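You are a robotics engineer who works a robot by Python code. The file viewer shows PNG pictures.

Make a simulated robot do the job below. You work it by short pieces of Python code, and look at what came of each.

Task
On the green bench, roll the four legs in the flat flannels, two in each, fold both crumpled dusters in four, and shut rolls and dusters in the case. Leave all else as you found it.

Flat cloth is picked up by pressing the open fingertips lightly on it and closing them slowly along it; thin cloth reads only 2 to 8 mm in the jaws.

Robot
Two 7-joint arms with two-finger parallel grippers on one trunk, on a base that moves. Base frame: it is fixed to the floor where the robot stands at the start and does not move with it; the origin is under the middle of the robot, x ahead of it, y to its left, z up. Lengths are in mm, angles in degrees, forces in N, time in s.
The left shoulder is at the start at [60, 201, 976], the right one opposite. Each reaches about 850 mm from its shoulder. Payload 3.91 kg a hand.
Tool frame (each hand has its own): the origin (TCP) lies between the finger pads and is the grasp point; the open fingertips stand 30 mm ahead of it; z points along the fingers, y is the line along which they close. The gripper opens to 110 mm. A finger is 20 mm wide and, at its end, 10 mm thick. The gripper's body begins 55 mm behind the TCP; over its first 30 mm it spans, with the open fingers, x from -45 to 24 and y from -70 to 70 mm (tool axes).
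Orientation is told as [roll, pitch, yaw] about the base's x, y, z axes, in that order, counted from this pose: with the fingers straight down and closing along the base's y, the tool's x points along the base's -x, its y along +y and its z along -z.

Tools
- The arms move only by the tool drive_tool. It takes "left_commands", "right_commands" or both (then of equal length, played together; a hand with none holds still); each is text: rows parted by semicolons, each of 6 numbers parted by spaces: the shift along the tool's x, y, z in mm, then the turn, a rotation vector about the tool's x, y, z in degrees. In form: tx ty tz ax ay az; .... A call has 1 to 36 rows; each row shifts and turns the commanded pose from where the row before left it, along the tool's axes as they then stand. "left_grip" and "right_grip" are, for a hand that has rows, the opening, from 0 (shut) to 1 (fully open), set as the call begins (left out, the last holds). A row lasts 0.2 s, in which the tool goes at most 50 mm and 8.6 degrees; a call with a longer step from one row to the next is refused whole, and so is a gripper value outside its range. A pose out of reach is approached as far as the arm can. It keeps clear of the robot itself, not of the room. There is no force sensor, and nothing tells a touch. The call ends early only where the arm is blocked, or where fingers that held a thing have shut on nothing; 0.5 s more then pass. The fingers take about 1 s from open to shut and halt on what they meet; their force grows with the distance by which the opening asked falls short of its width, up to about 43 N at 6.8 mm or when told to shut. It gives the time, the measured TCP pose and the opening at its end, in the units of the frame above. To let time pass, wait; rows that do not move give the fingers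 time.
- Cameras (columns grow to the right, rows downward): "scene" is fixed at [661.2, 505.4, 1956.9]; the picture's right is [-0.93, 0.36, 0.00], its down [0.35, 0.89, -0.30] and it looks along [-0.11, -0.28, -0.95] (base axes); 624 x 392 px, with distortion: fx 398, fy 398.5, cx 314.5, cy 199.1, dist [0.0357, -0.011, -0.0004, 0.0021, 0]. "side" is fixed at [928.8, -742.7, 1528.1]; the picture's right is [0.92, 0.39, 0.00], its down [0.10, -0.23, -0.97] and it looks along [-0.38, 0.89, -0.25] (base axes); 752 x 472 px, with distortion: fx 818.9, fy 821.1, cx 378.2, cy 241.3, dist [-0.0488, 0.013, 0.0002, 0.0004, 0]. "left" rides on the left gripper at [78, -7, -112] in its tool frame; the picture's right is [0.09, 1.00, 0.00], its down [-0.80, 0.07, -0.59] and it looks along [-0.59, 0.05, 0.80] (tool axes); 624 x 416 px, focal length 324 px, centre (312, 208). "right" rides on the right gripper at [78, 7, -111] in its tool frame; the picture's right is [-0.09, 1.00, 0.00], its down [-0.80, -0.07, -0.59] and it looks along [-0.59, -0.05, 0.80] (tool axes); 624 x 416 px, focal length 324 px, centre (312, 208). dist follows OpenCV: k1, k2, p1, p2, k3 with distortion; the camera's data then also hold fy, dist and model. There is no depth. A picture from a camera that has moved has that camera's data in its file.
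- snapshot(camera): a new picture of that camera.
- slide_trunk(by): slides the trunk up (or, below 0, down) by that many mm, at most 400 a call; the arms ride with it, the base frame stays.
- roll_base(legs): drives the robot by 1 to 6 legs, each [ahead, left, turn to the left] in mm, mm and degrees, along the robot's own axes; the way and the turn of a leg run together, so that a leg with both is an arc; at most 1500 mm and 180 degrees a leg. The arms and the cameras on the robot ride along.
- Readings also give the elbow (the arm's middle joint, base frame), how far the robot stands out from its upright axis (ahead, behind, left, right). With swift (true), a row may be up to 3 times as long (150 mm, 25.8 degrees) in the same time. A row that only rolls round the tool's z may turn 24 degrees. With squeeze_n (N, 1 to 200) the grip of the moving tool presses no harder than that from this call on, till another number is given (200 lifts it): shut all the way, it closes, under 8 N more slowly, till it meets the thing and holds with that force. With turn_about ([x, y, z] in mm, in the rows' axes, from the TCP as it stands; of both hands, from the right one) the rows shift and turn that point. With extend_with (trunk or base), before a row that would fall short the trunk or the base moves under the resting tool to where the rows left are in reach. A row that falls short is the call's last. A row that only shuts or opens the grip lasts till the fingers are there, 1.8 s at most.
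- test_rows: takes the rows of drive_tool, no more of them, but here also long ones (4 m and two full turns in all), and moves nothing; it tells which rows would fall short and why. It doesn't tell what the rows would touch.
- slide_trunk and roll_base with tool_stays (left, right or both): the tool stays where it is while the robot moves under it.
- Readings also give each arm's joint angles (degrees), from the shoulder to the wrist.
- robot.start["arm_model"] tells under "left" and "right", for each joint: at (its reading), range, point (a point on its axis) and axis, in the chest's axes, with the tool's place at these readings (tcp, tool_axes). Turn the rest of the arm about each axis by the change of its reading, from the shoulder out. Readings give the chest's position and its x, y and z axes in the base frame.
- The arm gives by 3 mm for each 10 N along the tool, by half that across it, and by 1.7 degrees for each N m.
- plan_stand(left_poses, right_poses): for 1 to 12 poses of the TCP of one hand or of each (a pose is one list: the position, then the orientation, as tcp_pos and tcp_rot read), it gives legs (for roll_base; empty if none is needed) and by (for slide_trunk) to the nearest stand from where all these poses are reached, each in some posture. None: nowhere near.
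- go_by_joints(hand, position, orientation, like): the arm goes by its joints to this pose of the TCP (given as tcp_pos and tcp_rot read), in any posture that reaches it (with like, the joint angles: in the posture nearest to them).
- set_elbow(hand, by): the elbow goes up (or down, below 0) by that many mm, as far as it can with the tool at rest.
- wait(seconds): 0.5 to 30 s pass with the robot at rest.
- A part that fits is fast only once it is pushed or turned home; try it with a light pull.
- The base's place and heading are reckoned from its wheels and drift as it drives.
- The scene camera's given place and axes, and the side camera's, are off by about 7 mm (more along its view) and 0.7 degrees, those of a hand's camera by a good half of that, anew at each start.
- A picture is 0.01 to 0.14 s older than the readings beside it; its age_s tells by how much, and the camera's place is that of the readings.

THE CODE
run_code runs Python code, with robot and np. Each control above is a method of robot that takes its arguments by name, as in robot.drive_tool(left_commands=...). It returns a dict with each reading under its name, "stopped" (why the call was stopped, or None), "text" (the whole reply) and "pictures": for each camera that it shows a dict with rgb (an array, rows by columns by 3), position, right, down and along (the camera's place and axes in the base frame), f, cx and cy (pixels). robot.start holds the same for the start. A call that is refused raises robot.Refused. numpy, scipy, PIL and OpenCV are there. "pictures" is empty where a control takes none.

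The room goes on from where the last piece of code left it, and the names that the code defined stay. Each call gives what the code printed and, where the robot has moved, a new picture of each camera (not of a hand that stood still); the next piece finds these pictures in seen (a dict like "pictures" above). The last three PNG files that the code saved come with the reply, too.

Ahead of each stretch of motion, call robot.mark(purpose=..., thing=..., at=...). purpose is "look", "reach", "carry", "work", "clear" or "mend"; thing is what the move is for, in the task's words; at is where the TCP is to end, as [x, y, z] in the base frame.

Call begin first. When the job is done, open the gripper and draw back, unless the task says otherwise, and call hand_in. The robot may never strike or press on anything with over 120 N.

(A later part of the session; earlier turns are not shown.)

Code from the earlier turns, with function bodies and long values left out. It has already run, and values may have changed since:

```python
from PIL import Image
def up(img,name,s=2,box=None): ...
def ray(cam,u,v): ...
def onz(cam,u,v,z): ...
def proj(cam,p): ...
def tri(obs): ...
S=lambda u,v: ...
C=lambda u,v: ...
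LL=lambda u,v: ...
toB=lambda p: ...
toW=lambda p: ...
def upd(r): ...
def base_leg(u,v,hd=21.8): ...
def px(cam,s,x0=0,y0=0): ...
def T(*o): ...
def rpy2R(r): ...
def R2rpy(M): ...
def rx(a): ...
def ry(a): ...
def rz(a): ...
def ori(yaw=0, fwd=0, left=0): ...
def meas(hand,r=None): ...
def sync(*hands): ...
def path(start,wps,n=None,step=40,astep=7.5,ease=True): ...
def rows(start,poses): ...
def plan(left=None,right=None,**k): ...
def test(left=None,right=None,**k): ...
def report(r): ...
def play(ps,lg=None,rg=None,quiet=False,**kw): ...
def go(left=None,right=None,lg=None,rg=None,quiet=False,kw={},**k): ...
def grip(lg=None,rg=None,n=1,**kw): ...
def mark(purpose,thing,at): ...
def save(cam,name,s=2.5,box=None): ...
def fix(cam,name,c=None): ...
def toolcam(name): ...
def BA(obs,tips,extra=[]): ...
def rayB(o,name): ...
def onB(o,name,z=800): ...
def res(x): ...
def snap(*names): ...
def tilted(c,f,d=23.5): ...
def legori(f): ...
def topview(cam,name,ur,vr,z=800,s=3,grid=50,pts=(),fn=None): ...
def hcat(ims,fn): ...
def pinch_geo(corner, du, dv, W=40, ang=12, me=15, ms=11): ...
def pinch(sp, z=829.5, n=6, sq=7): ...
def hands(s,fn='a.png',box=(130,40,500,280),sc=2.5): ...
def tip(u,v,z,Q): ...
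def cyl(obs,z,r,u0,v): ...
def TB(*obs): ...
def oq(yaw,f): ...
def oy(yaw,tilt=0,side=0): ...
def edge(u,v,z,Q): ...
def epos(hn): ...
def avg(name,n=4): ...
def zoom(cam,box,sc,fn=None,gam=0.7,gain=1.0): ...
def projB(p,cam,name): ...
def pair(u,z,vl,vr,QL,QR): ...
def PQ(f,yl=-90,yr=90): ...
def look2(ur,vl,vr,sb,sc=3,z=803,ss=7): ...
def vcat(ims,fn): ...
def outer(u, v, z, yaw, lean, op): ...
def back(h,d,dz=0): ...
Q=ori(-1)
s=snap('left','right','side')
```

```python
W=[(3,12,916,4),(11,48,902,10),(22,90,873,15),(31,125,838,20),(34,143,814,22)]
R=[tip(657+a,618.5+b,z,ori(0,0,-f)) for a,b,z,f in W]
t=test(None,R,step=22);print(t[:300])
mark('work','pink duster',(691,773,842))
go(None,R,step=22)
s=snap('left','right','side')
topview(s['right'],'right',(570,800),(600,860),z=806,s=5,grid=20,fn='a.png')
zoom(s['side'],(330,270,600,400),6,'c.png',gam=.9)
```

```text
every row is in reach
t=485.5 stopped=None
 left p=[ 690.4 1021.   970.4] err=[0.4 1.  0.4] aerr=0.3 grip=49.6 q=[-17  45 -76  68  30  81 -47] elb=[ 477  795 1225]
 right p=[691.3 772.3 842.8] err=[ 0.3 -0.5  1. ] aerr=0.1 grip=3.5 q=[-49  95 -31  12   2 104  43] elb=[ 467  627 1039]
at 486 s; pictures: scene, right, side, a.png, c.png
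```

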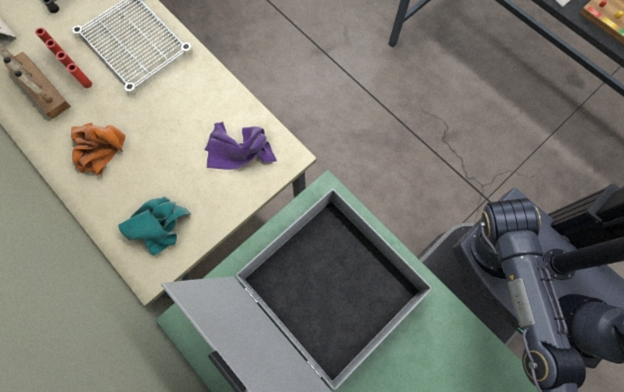

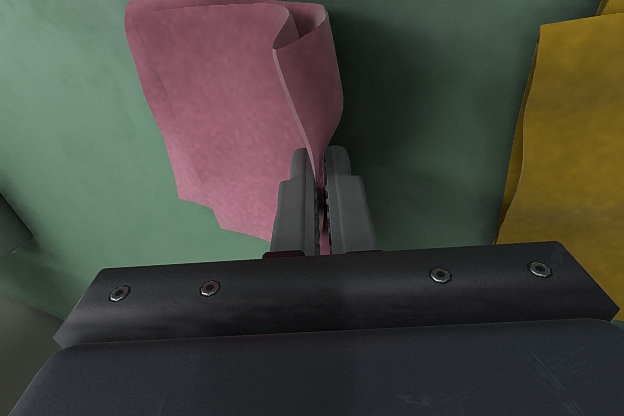

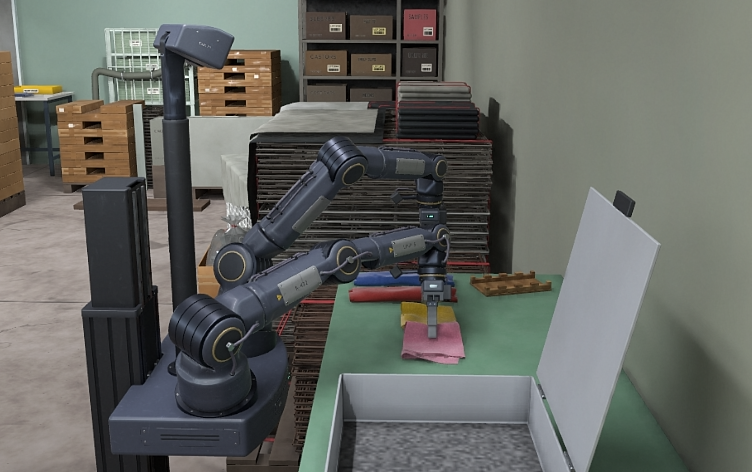

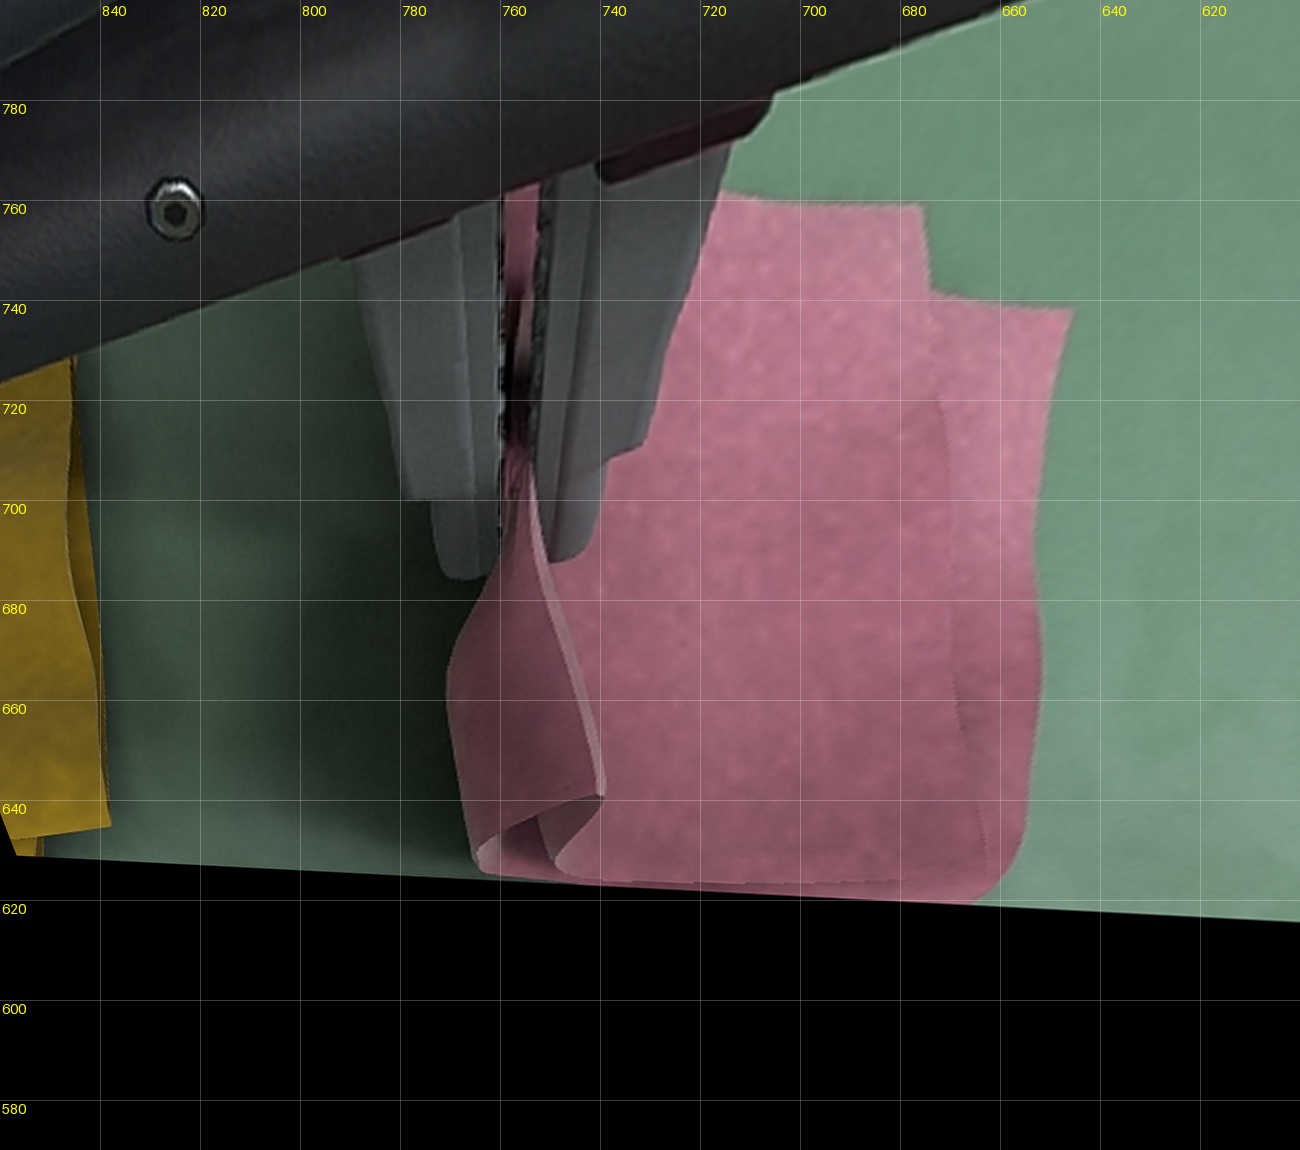

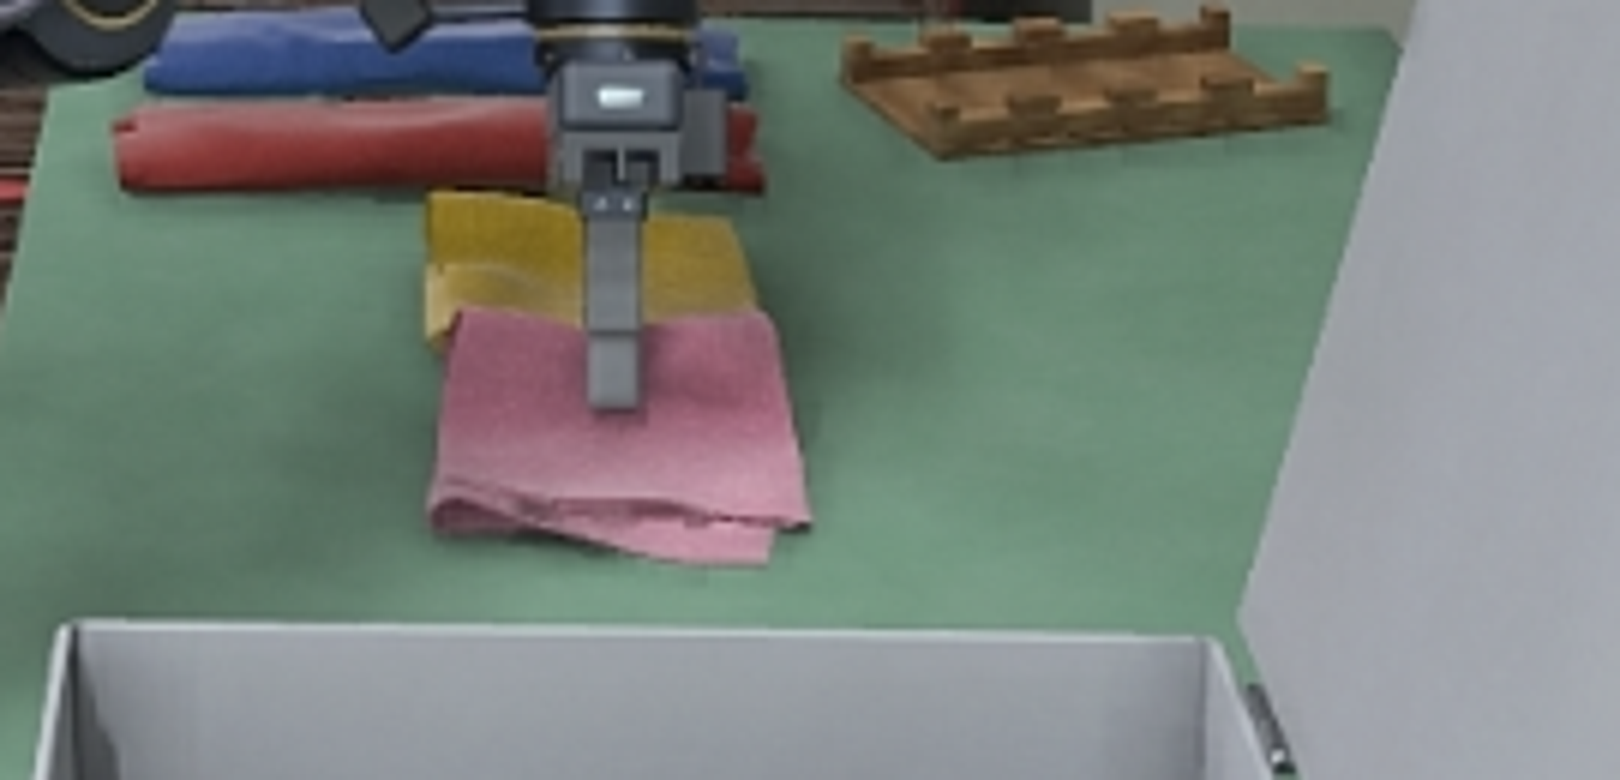

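```python
mark('carry','pink duster',(680,560,1065))
R=[tip(686,742,850,ori(0,0,-17)),tip(678,690,915,ori(0,0,-8)),tip(678,620,990,ori(0,0,0)),tip(680,560,1035,ori(0,0,0))]
L=[tip(690,1015,935,ori(2)),tip(685,985,890,ori(8)),tip(680,964,862,ori(12))]
t=test(L,R,step=28);print(t[:300])
go(L,R,lg=56,step=28)
s=snap('left','right','side')
topview(s['left'],'left',(590,790),(810,1060),z=810,s=6,grid=20,fn='a.png')
zoom(s['left'],(60,0,500,290),4,'b.png',gam=.8)
zoom(s['side'],(330,230,600,400),6,'c.png',gam=.9)
```

```text
every row is in reach
t=489.3 stopped=None
 left p=[680.4 964.8 892.5] err=[0.4 0.8 0.5] aerr=0.3 grip=55.7 q=[-25  51 -76  84  36  68 -36] elb=[ 485  749 1215]
 right p=[ 679.6  560.4 1066.4] err=[-0.4  0.4  1.4] aerr=0.4 grip=3.5 q=[-50  40 -33  64   1  89  22] elb=[ 388  444 1277]
at 490 s; pictures: scene, right, left, side, a.png, b.png, c.png
```

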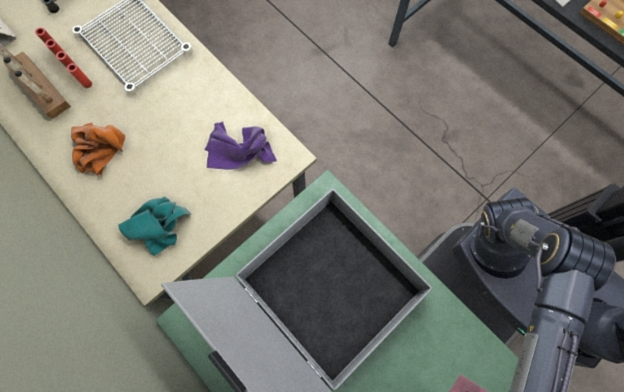

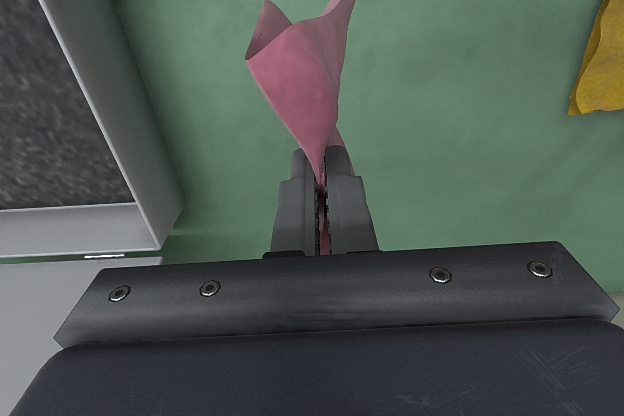

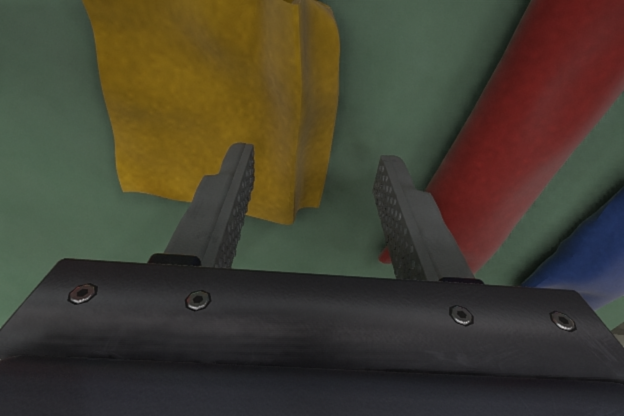

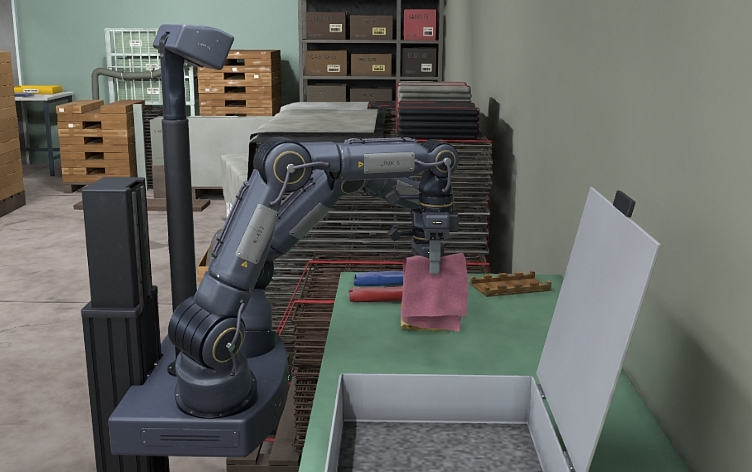

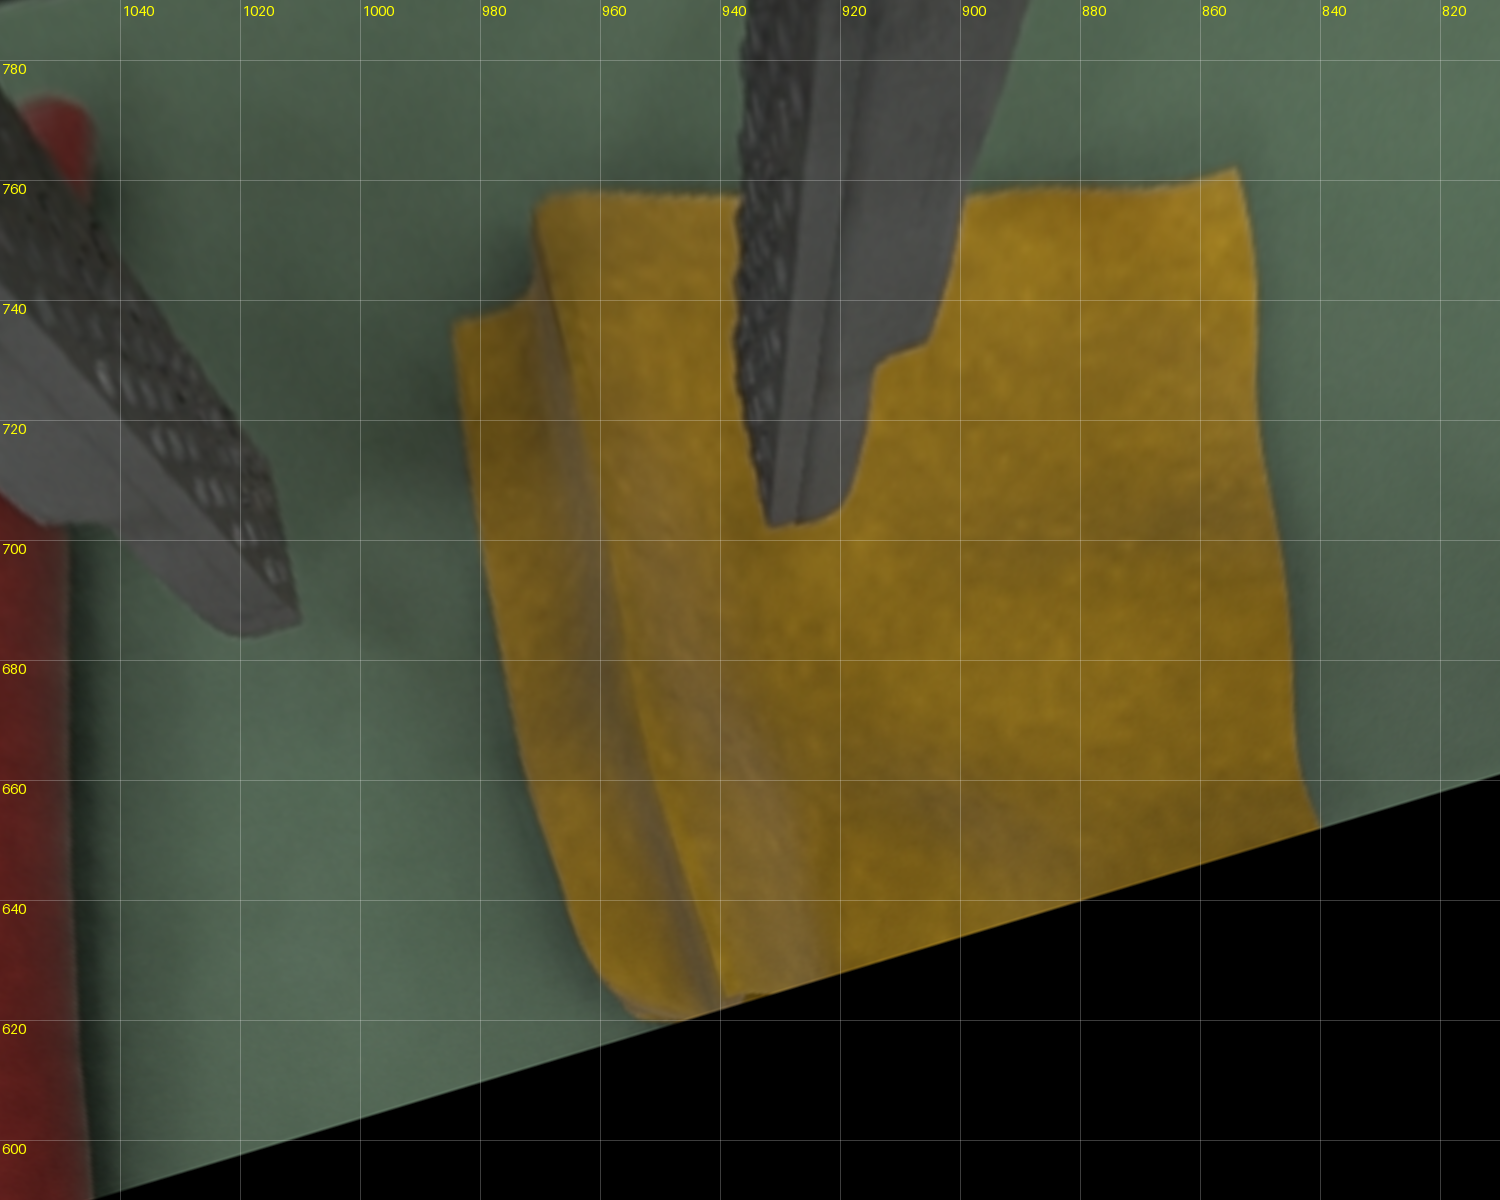

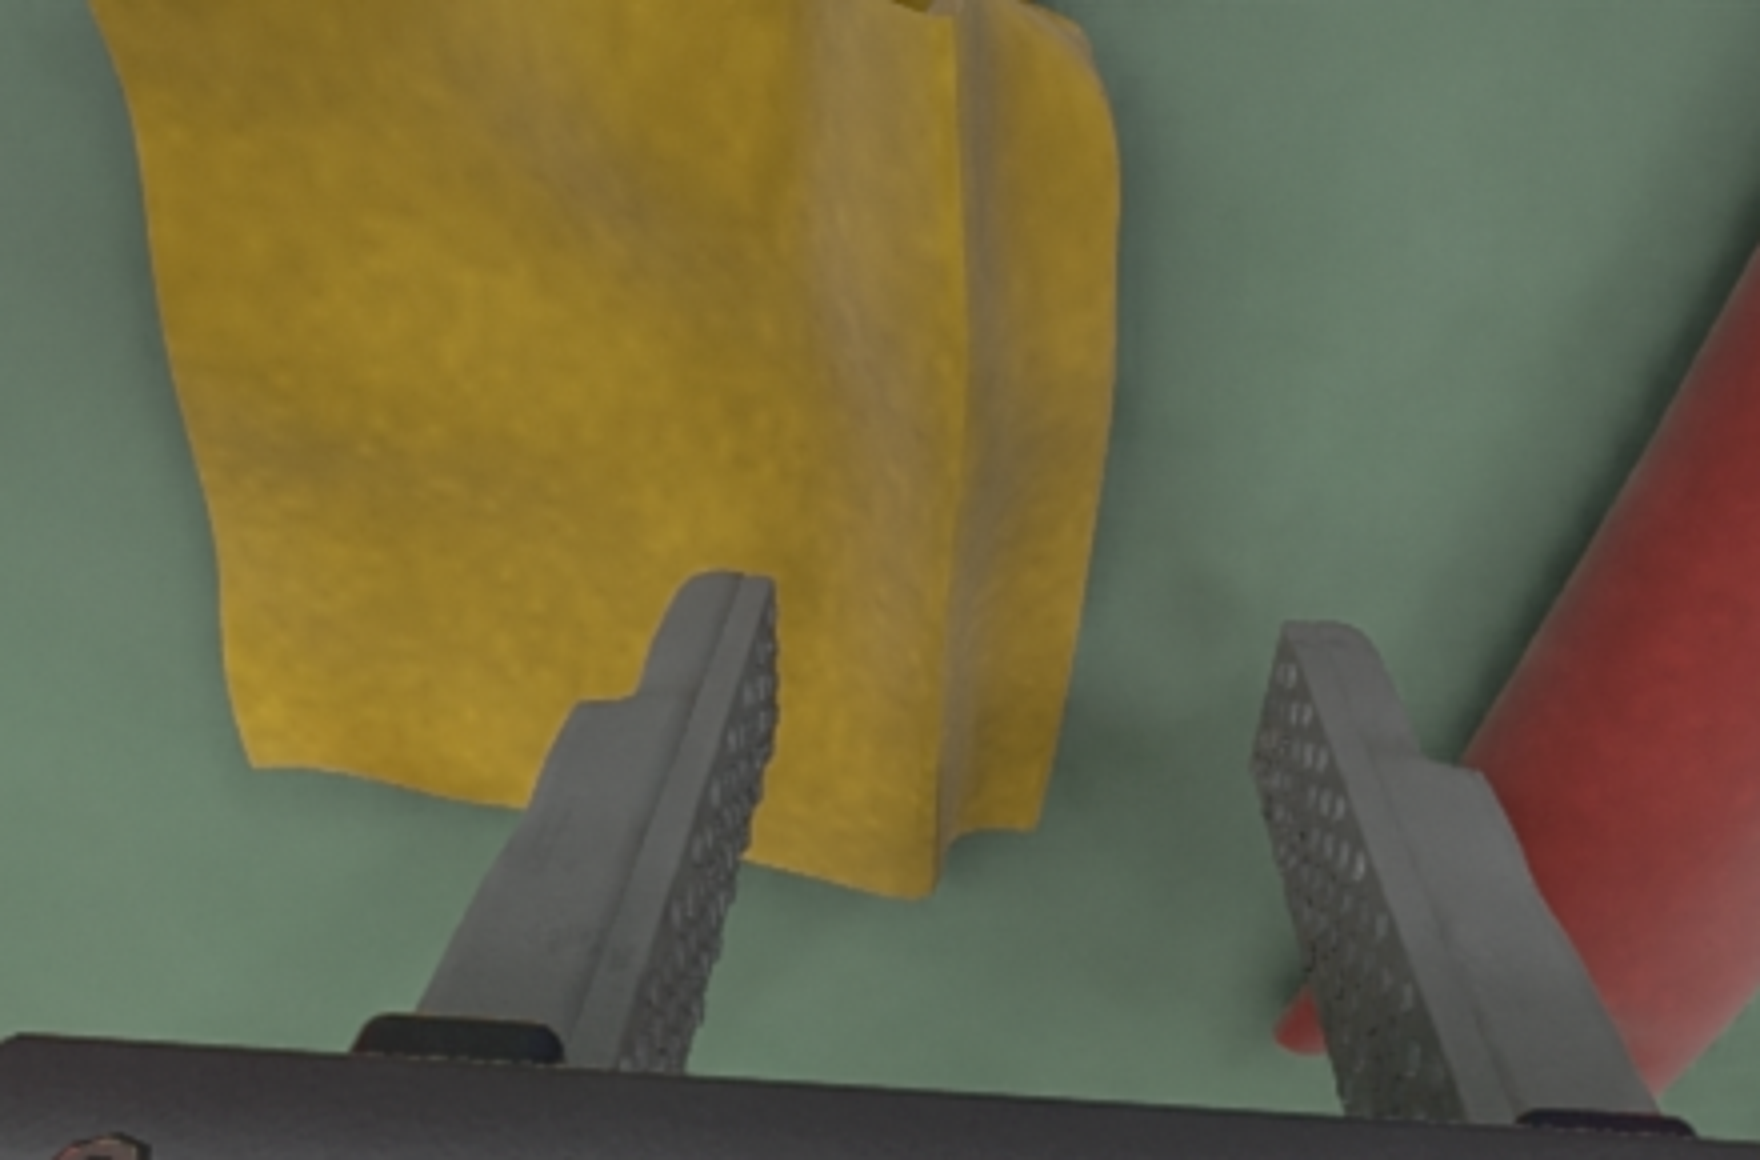

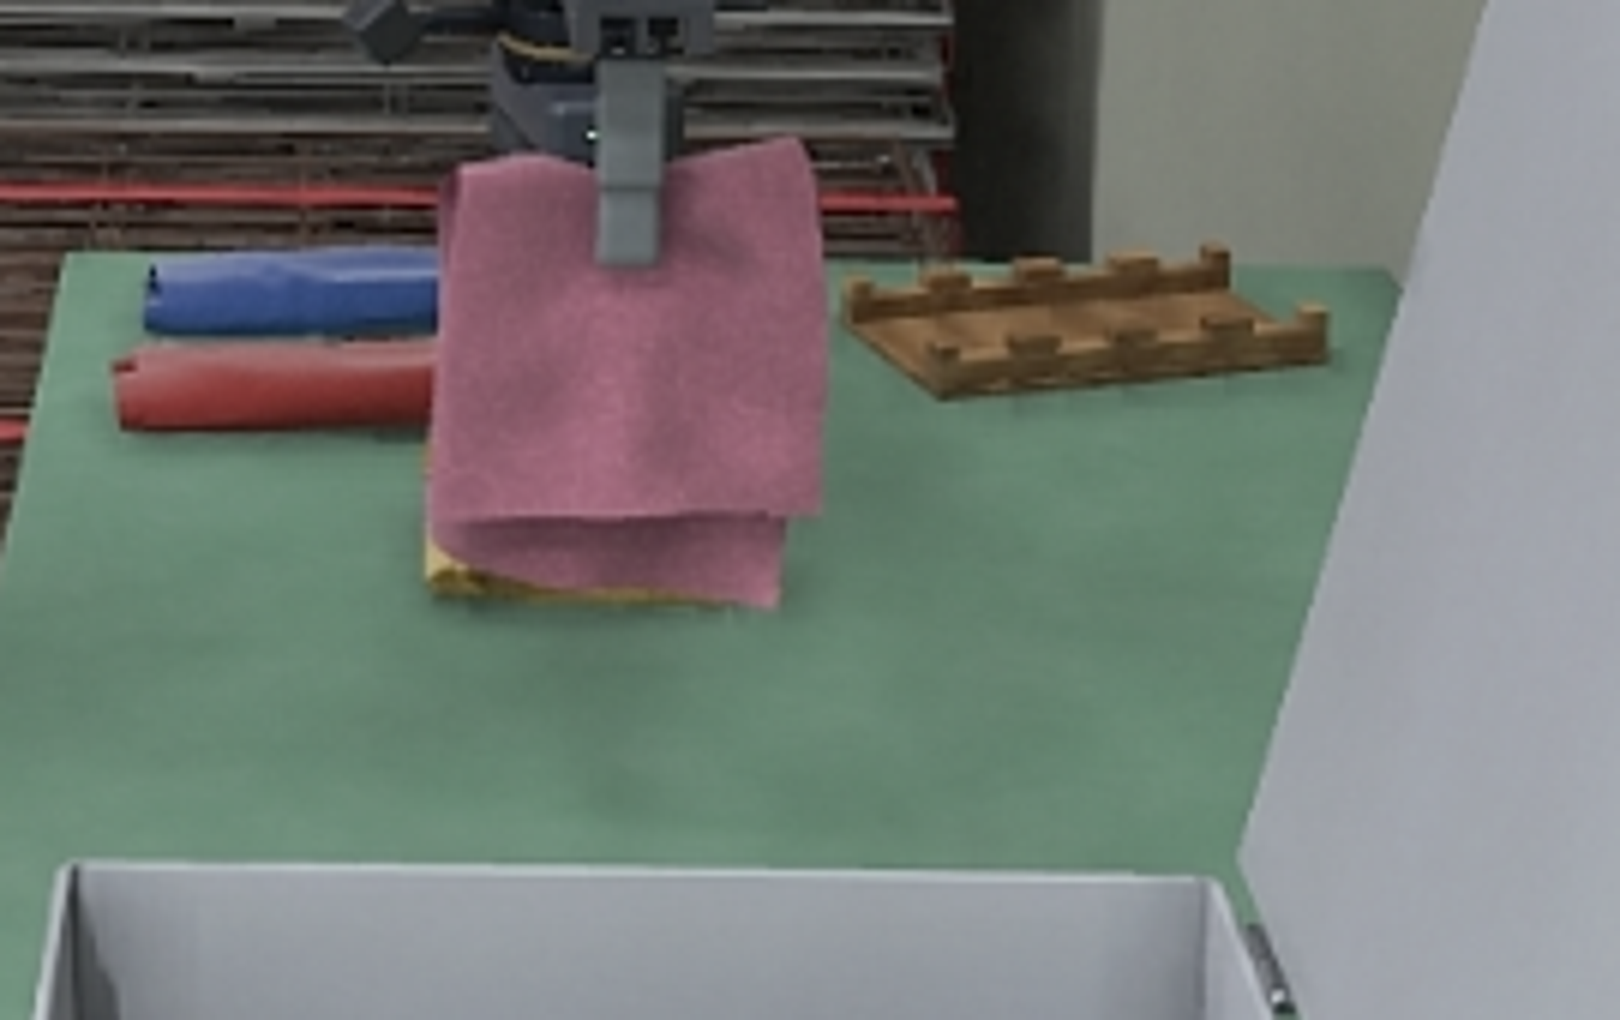

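```python
mark('reach','yellow duster',(681,956,843))
QY=ori(13)
go([tip(681,957,840,QY),tip(681,956,813,QY)],None,lg=40,step=14,quiet=True)
r=grip(0,None,n=1,squeeze_n=25)
s=snap('left')
zoom(s['left'],(60,0,500,290),4,'b.png',gam=.8)
```

```text
t=492.9 stopped=None
 left p=[681.3 956.9 843.9] err=[0.3 0.9 0.9] aerr=0.1 grip=2.9 q=[-23  55 -73  87  40  62 -37] elb=[ 501  745 1197]
 right p=[ 679.6  560.3 1066.2] err=[-0.4  0.3  1.2] aerr=0.4 grip=3.5 q=[-50  40 -33  64   1  89  22] elb=[ 388  444 1277]
at 493 s; pictures: scene, left, side, b.png
```

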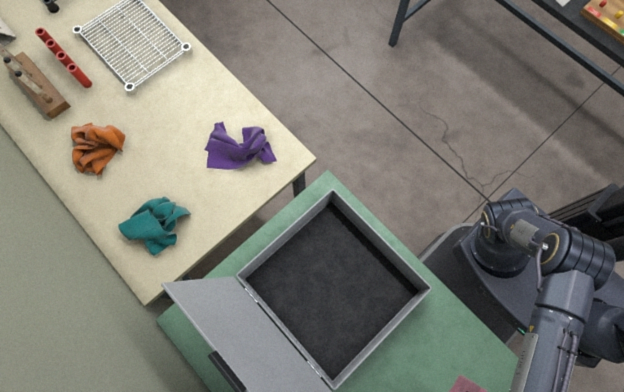

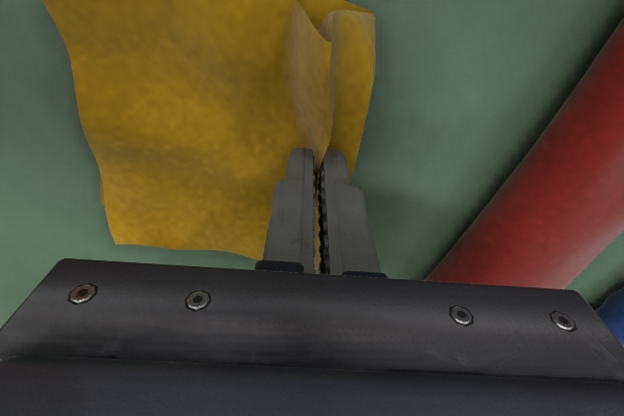

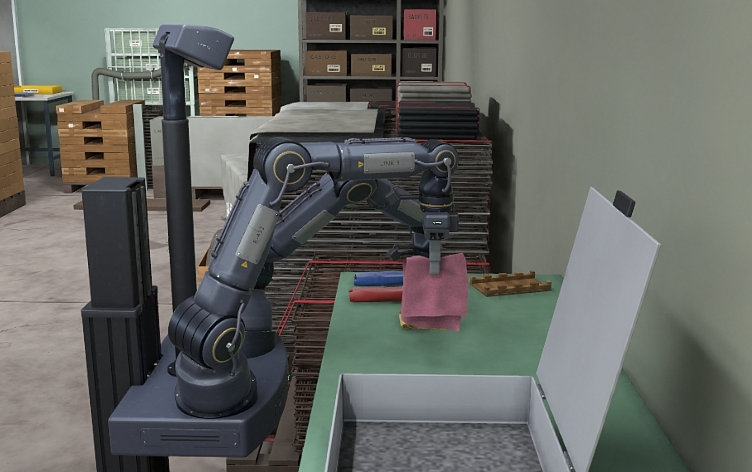

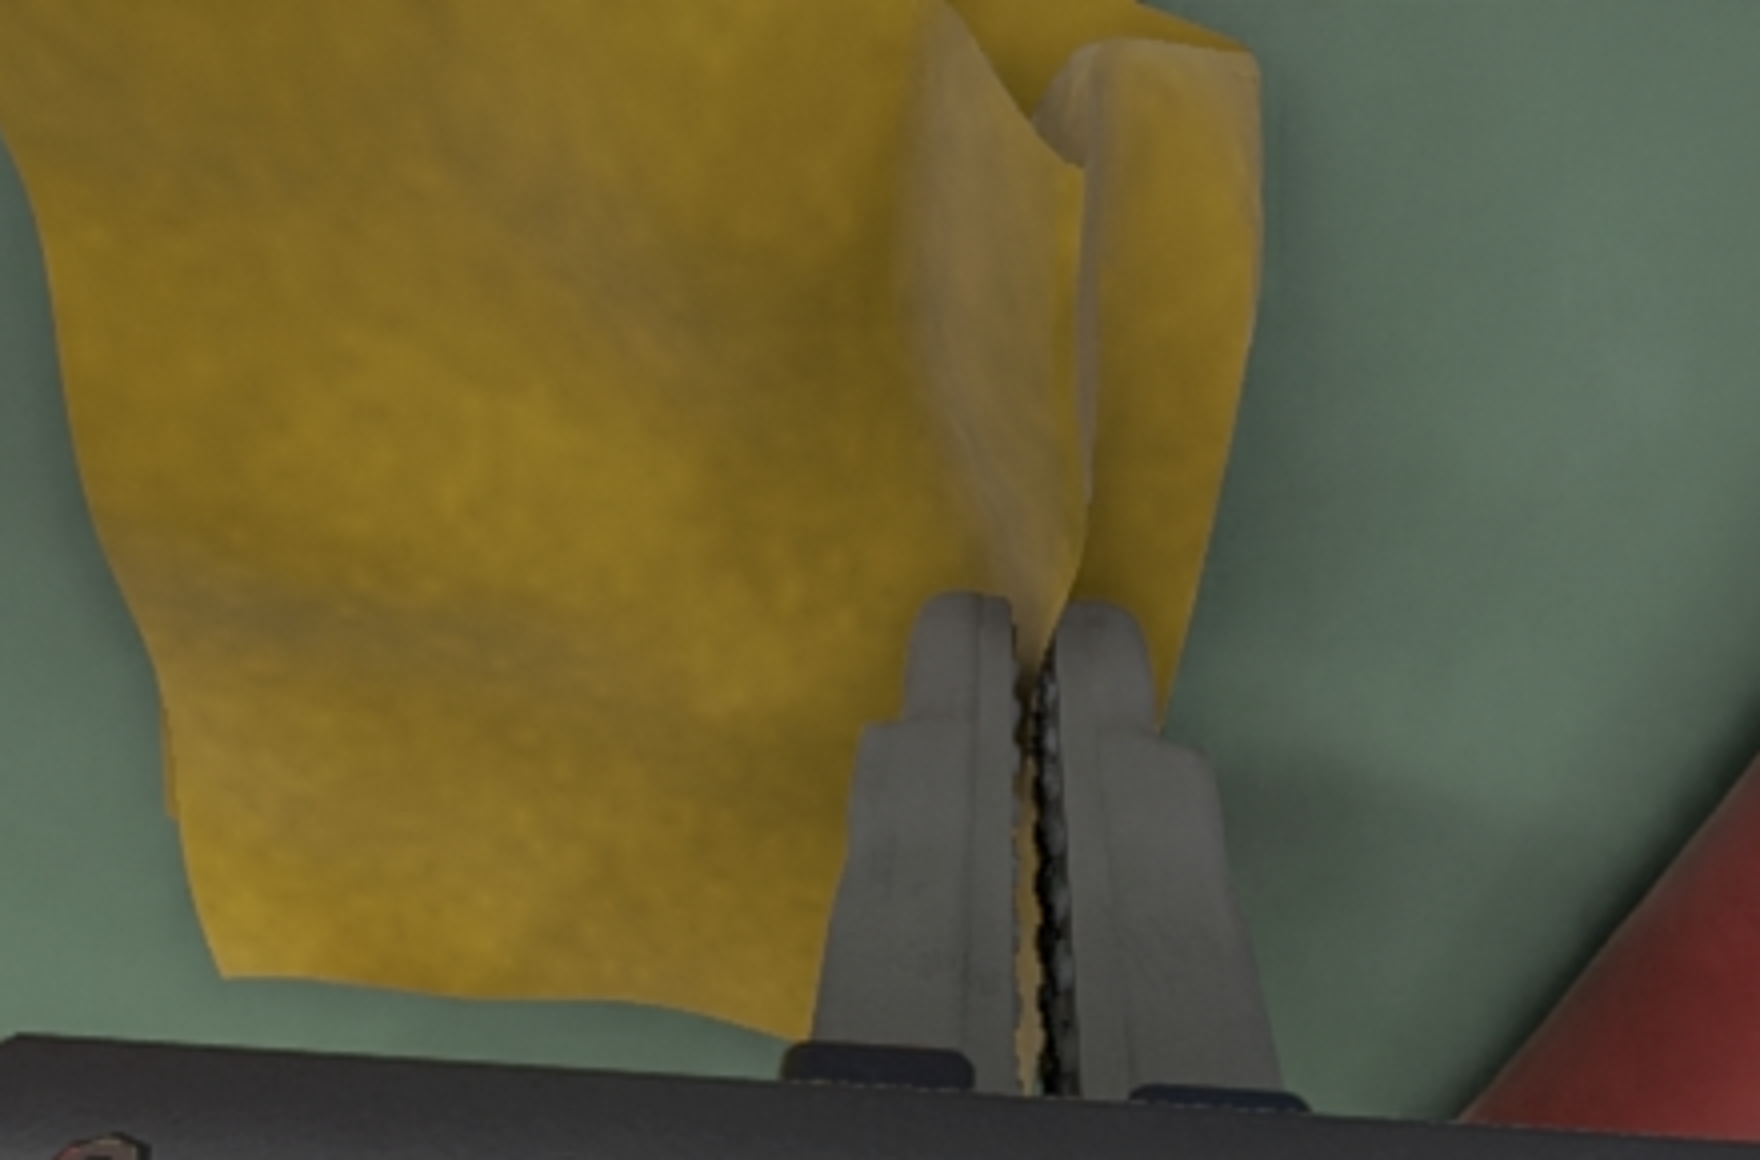

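```python
mark('carry','yellow duster',(680,940,1065))
go([tip(682,950,850,QY)],[tip(755,420,1040,ori(0))],n=6)
s=snap('left','right','side')
zoom(s['left'],(60,0,500,290),4,'b.png',gam=.8)
zoom(s['side'],(360,270,500,360),11,'c.png',gam=.9)
```

```text
t=495.2 stopped=None
 left p=[681.6 951.1 880. ] err=[-0.4  1.1  0. ] aerr=0.2 grip=2.9 q=[-26  52 -76  86  37  66 -34] elb=[ 486  741 1213]
 right p=[ 754.1  419.5 1071.1] err=[-0.9 -0.5  1.1] aerr=0.4 grip=3.5 q=[-31  42 -35  50   2  94   3] elb=[ 440  401 1253]
at 496 s; pictures: scene, right, left, side, b.png, c.png
```

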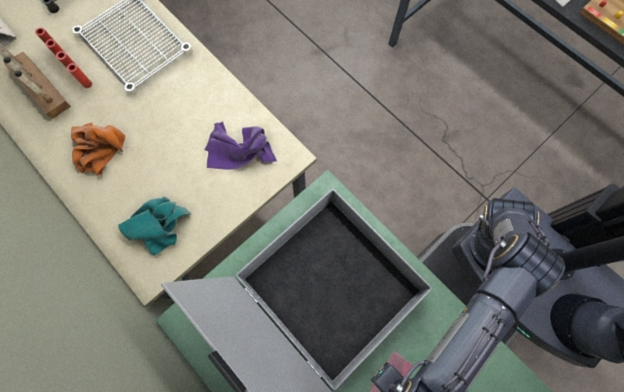

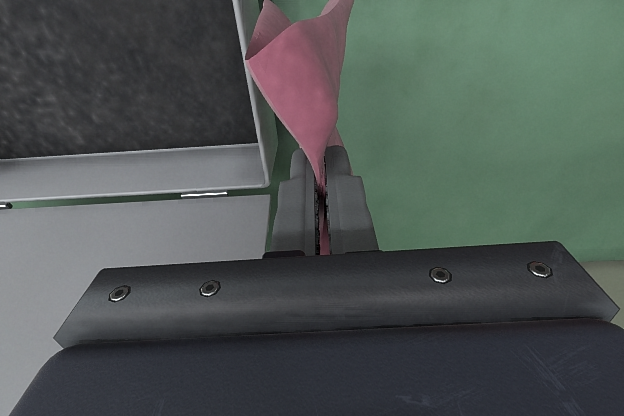

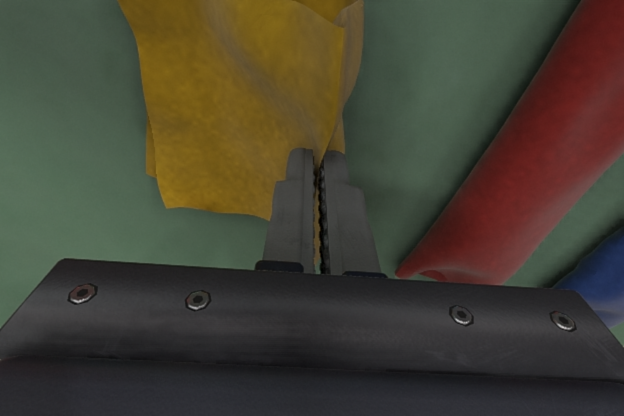

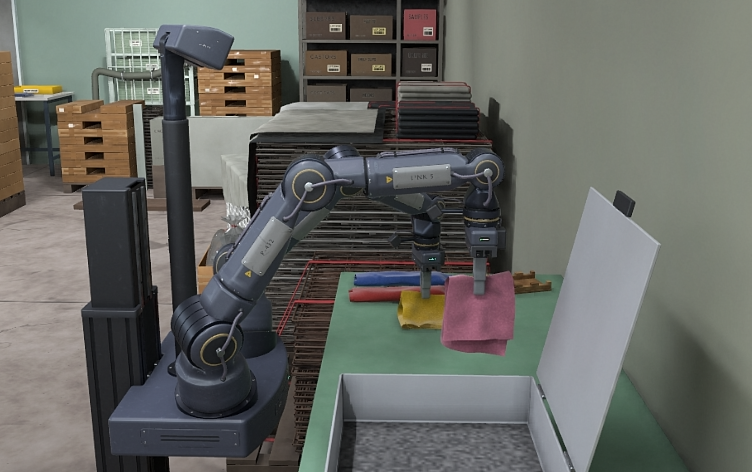

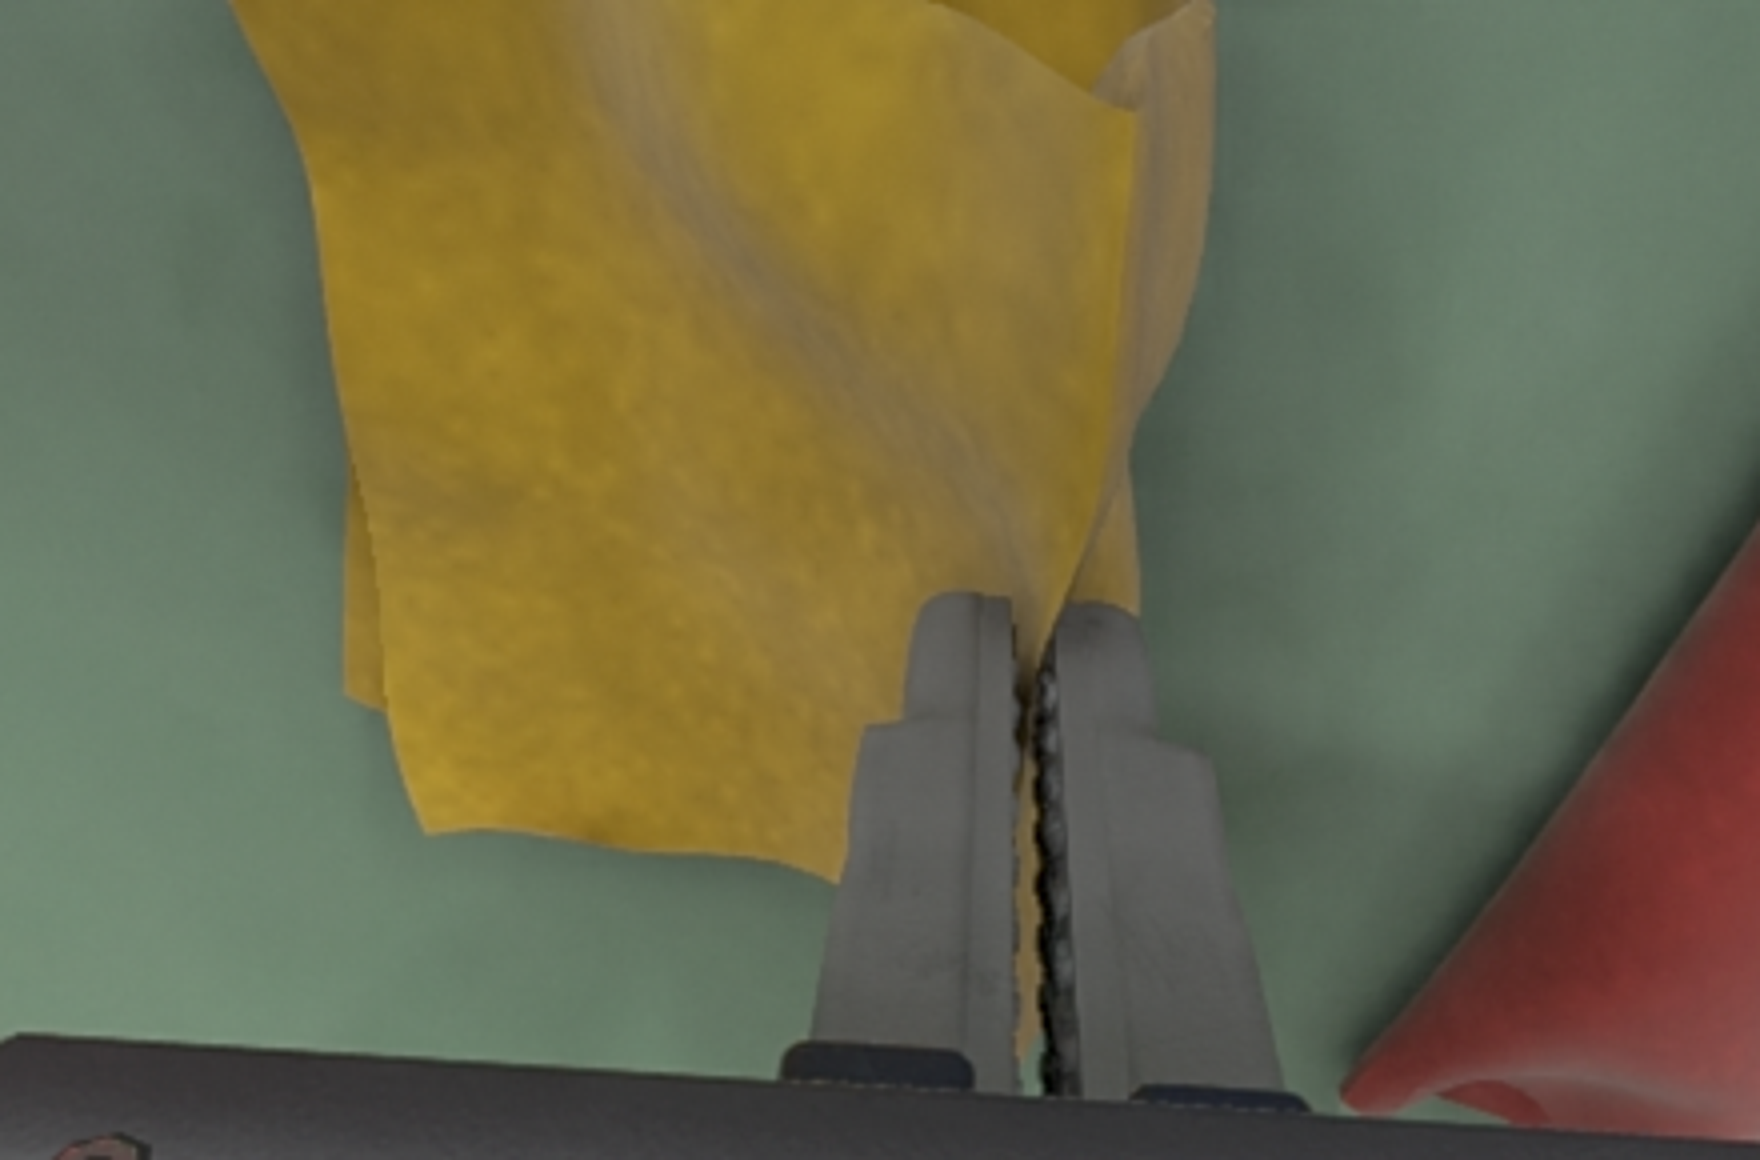

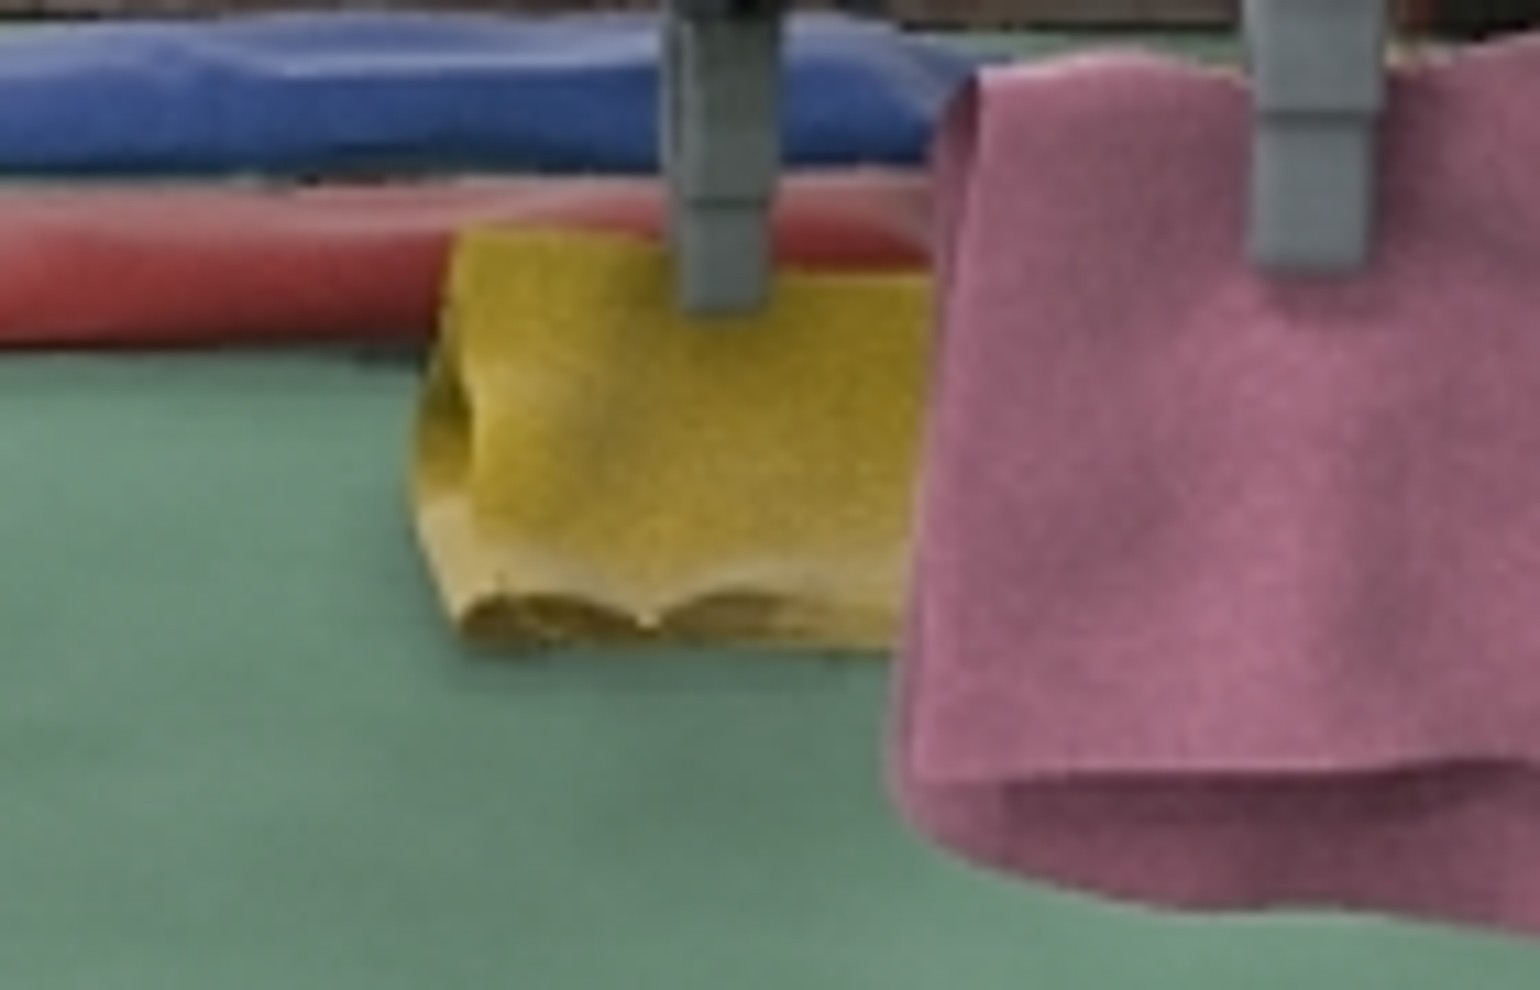

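```python
topview(s['left'],'left',(590,790),(810,1010),z=804,s=4.5,grid=20,fn='a0.png');a0=Image.open('a0.png').copy()
go([tip(682,950,882,QY)],None,n=3)
s=snap('left','right','side')
a1=topview(s['left'],'left',(590,790),(810,1010),z=804,s=4.5,grid=20);hcat([a0,a1],'a.png')
zoom(s['left'],(60,0,500,290),4,'b.png',gam=.8)
zoom(s['side'],(360,260,500,350),11,'c.png',gam=.9)
```

```text
t=497.1 stopped=None
 left p=[682.  951.9 911.9] err=[-0.   1.9 -0.1] aerr=0.2 grip=2.9 q=[-28  49 -78  83  34  70 -33] elb=[ 474  742 1224]
 right p=[ 754.1  419.5 1071.1] err=[-0.9 -0.5  1.1] aerr=0.4 grip=3.5 q=[-31  42 -35  50   2  94   3] elb=[ 440  401 1253]
at 497 s; pictures: scene, left, side, a.png, b.png, c.png
```

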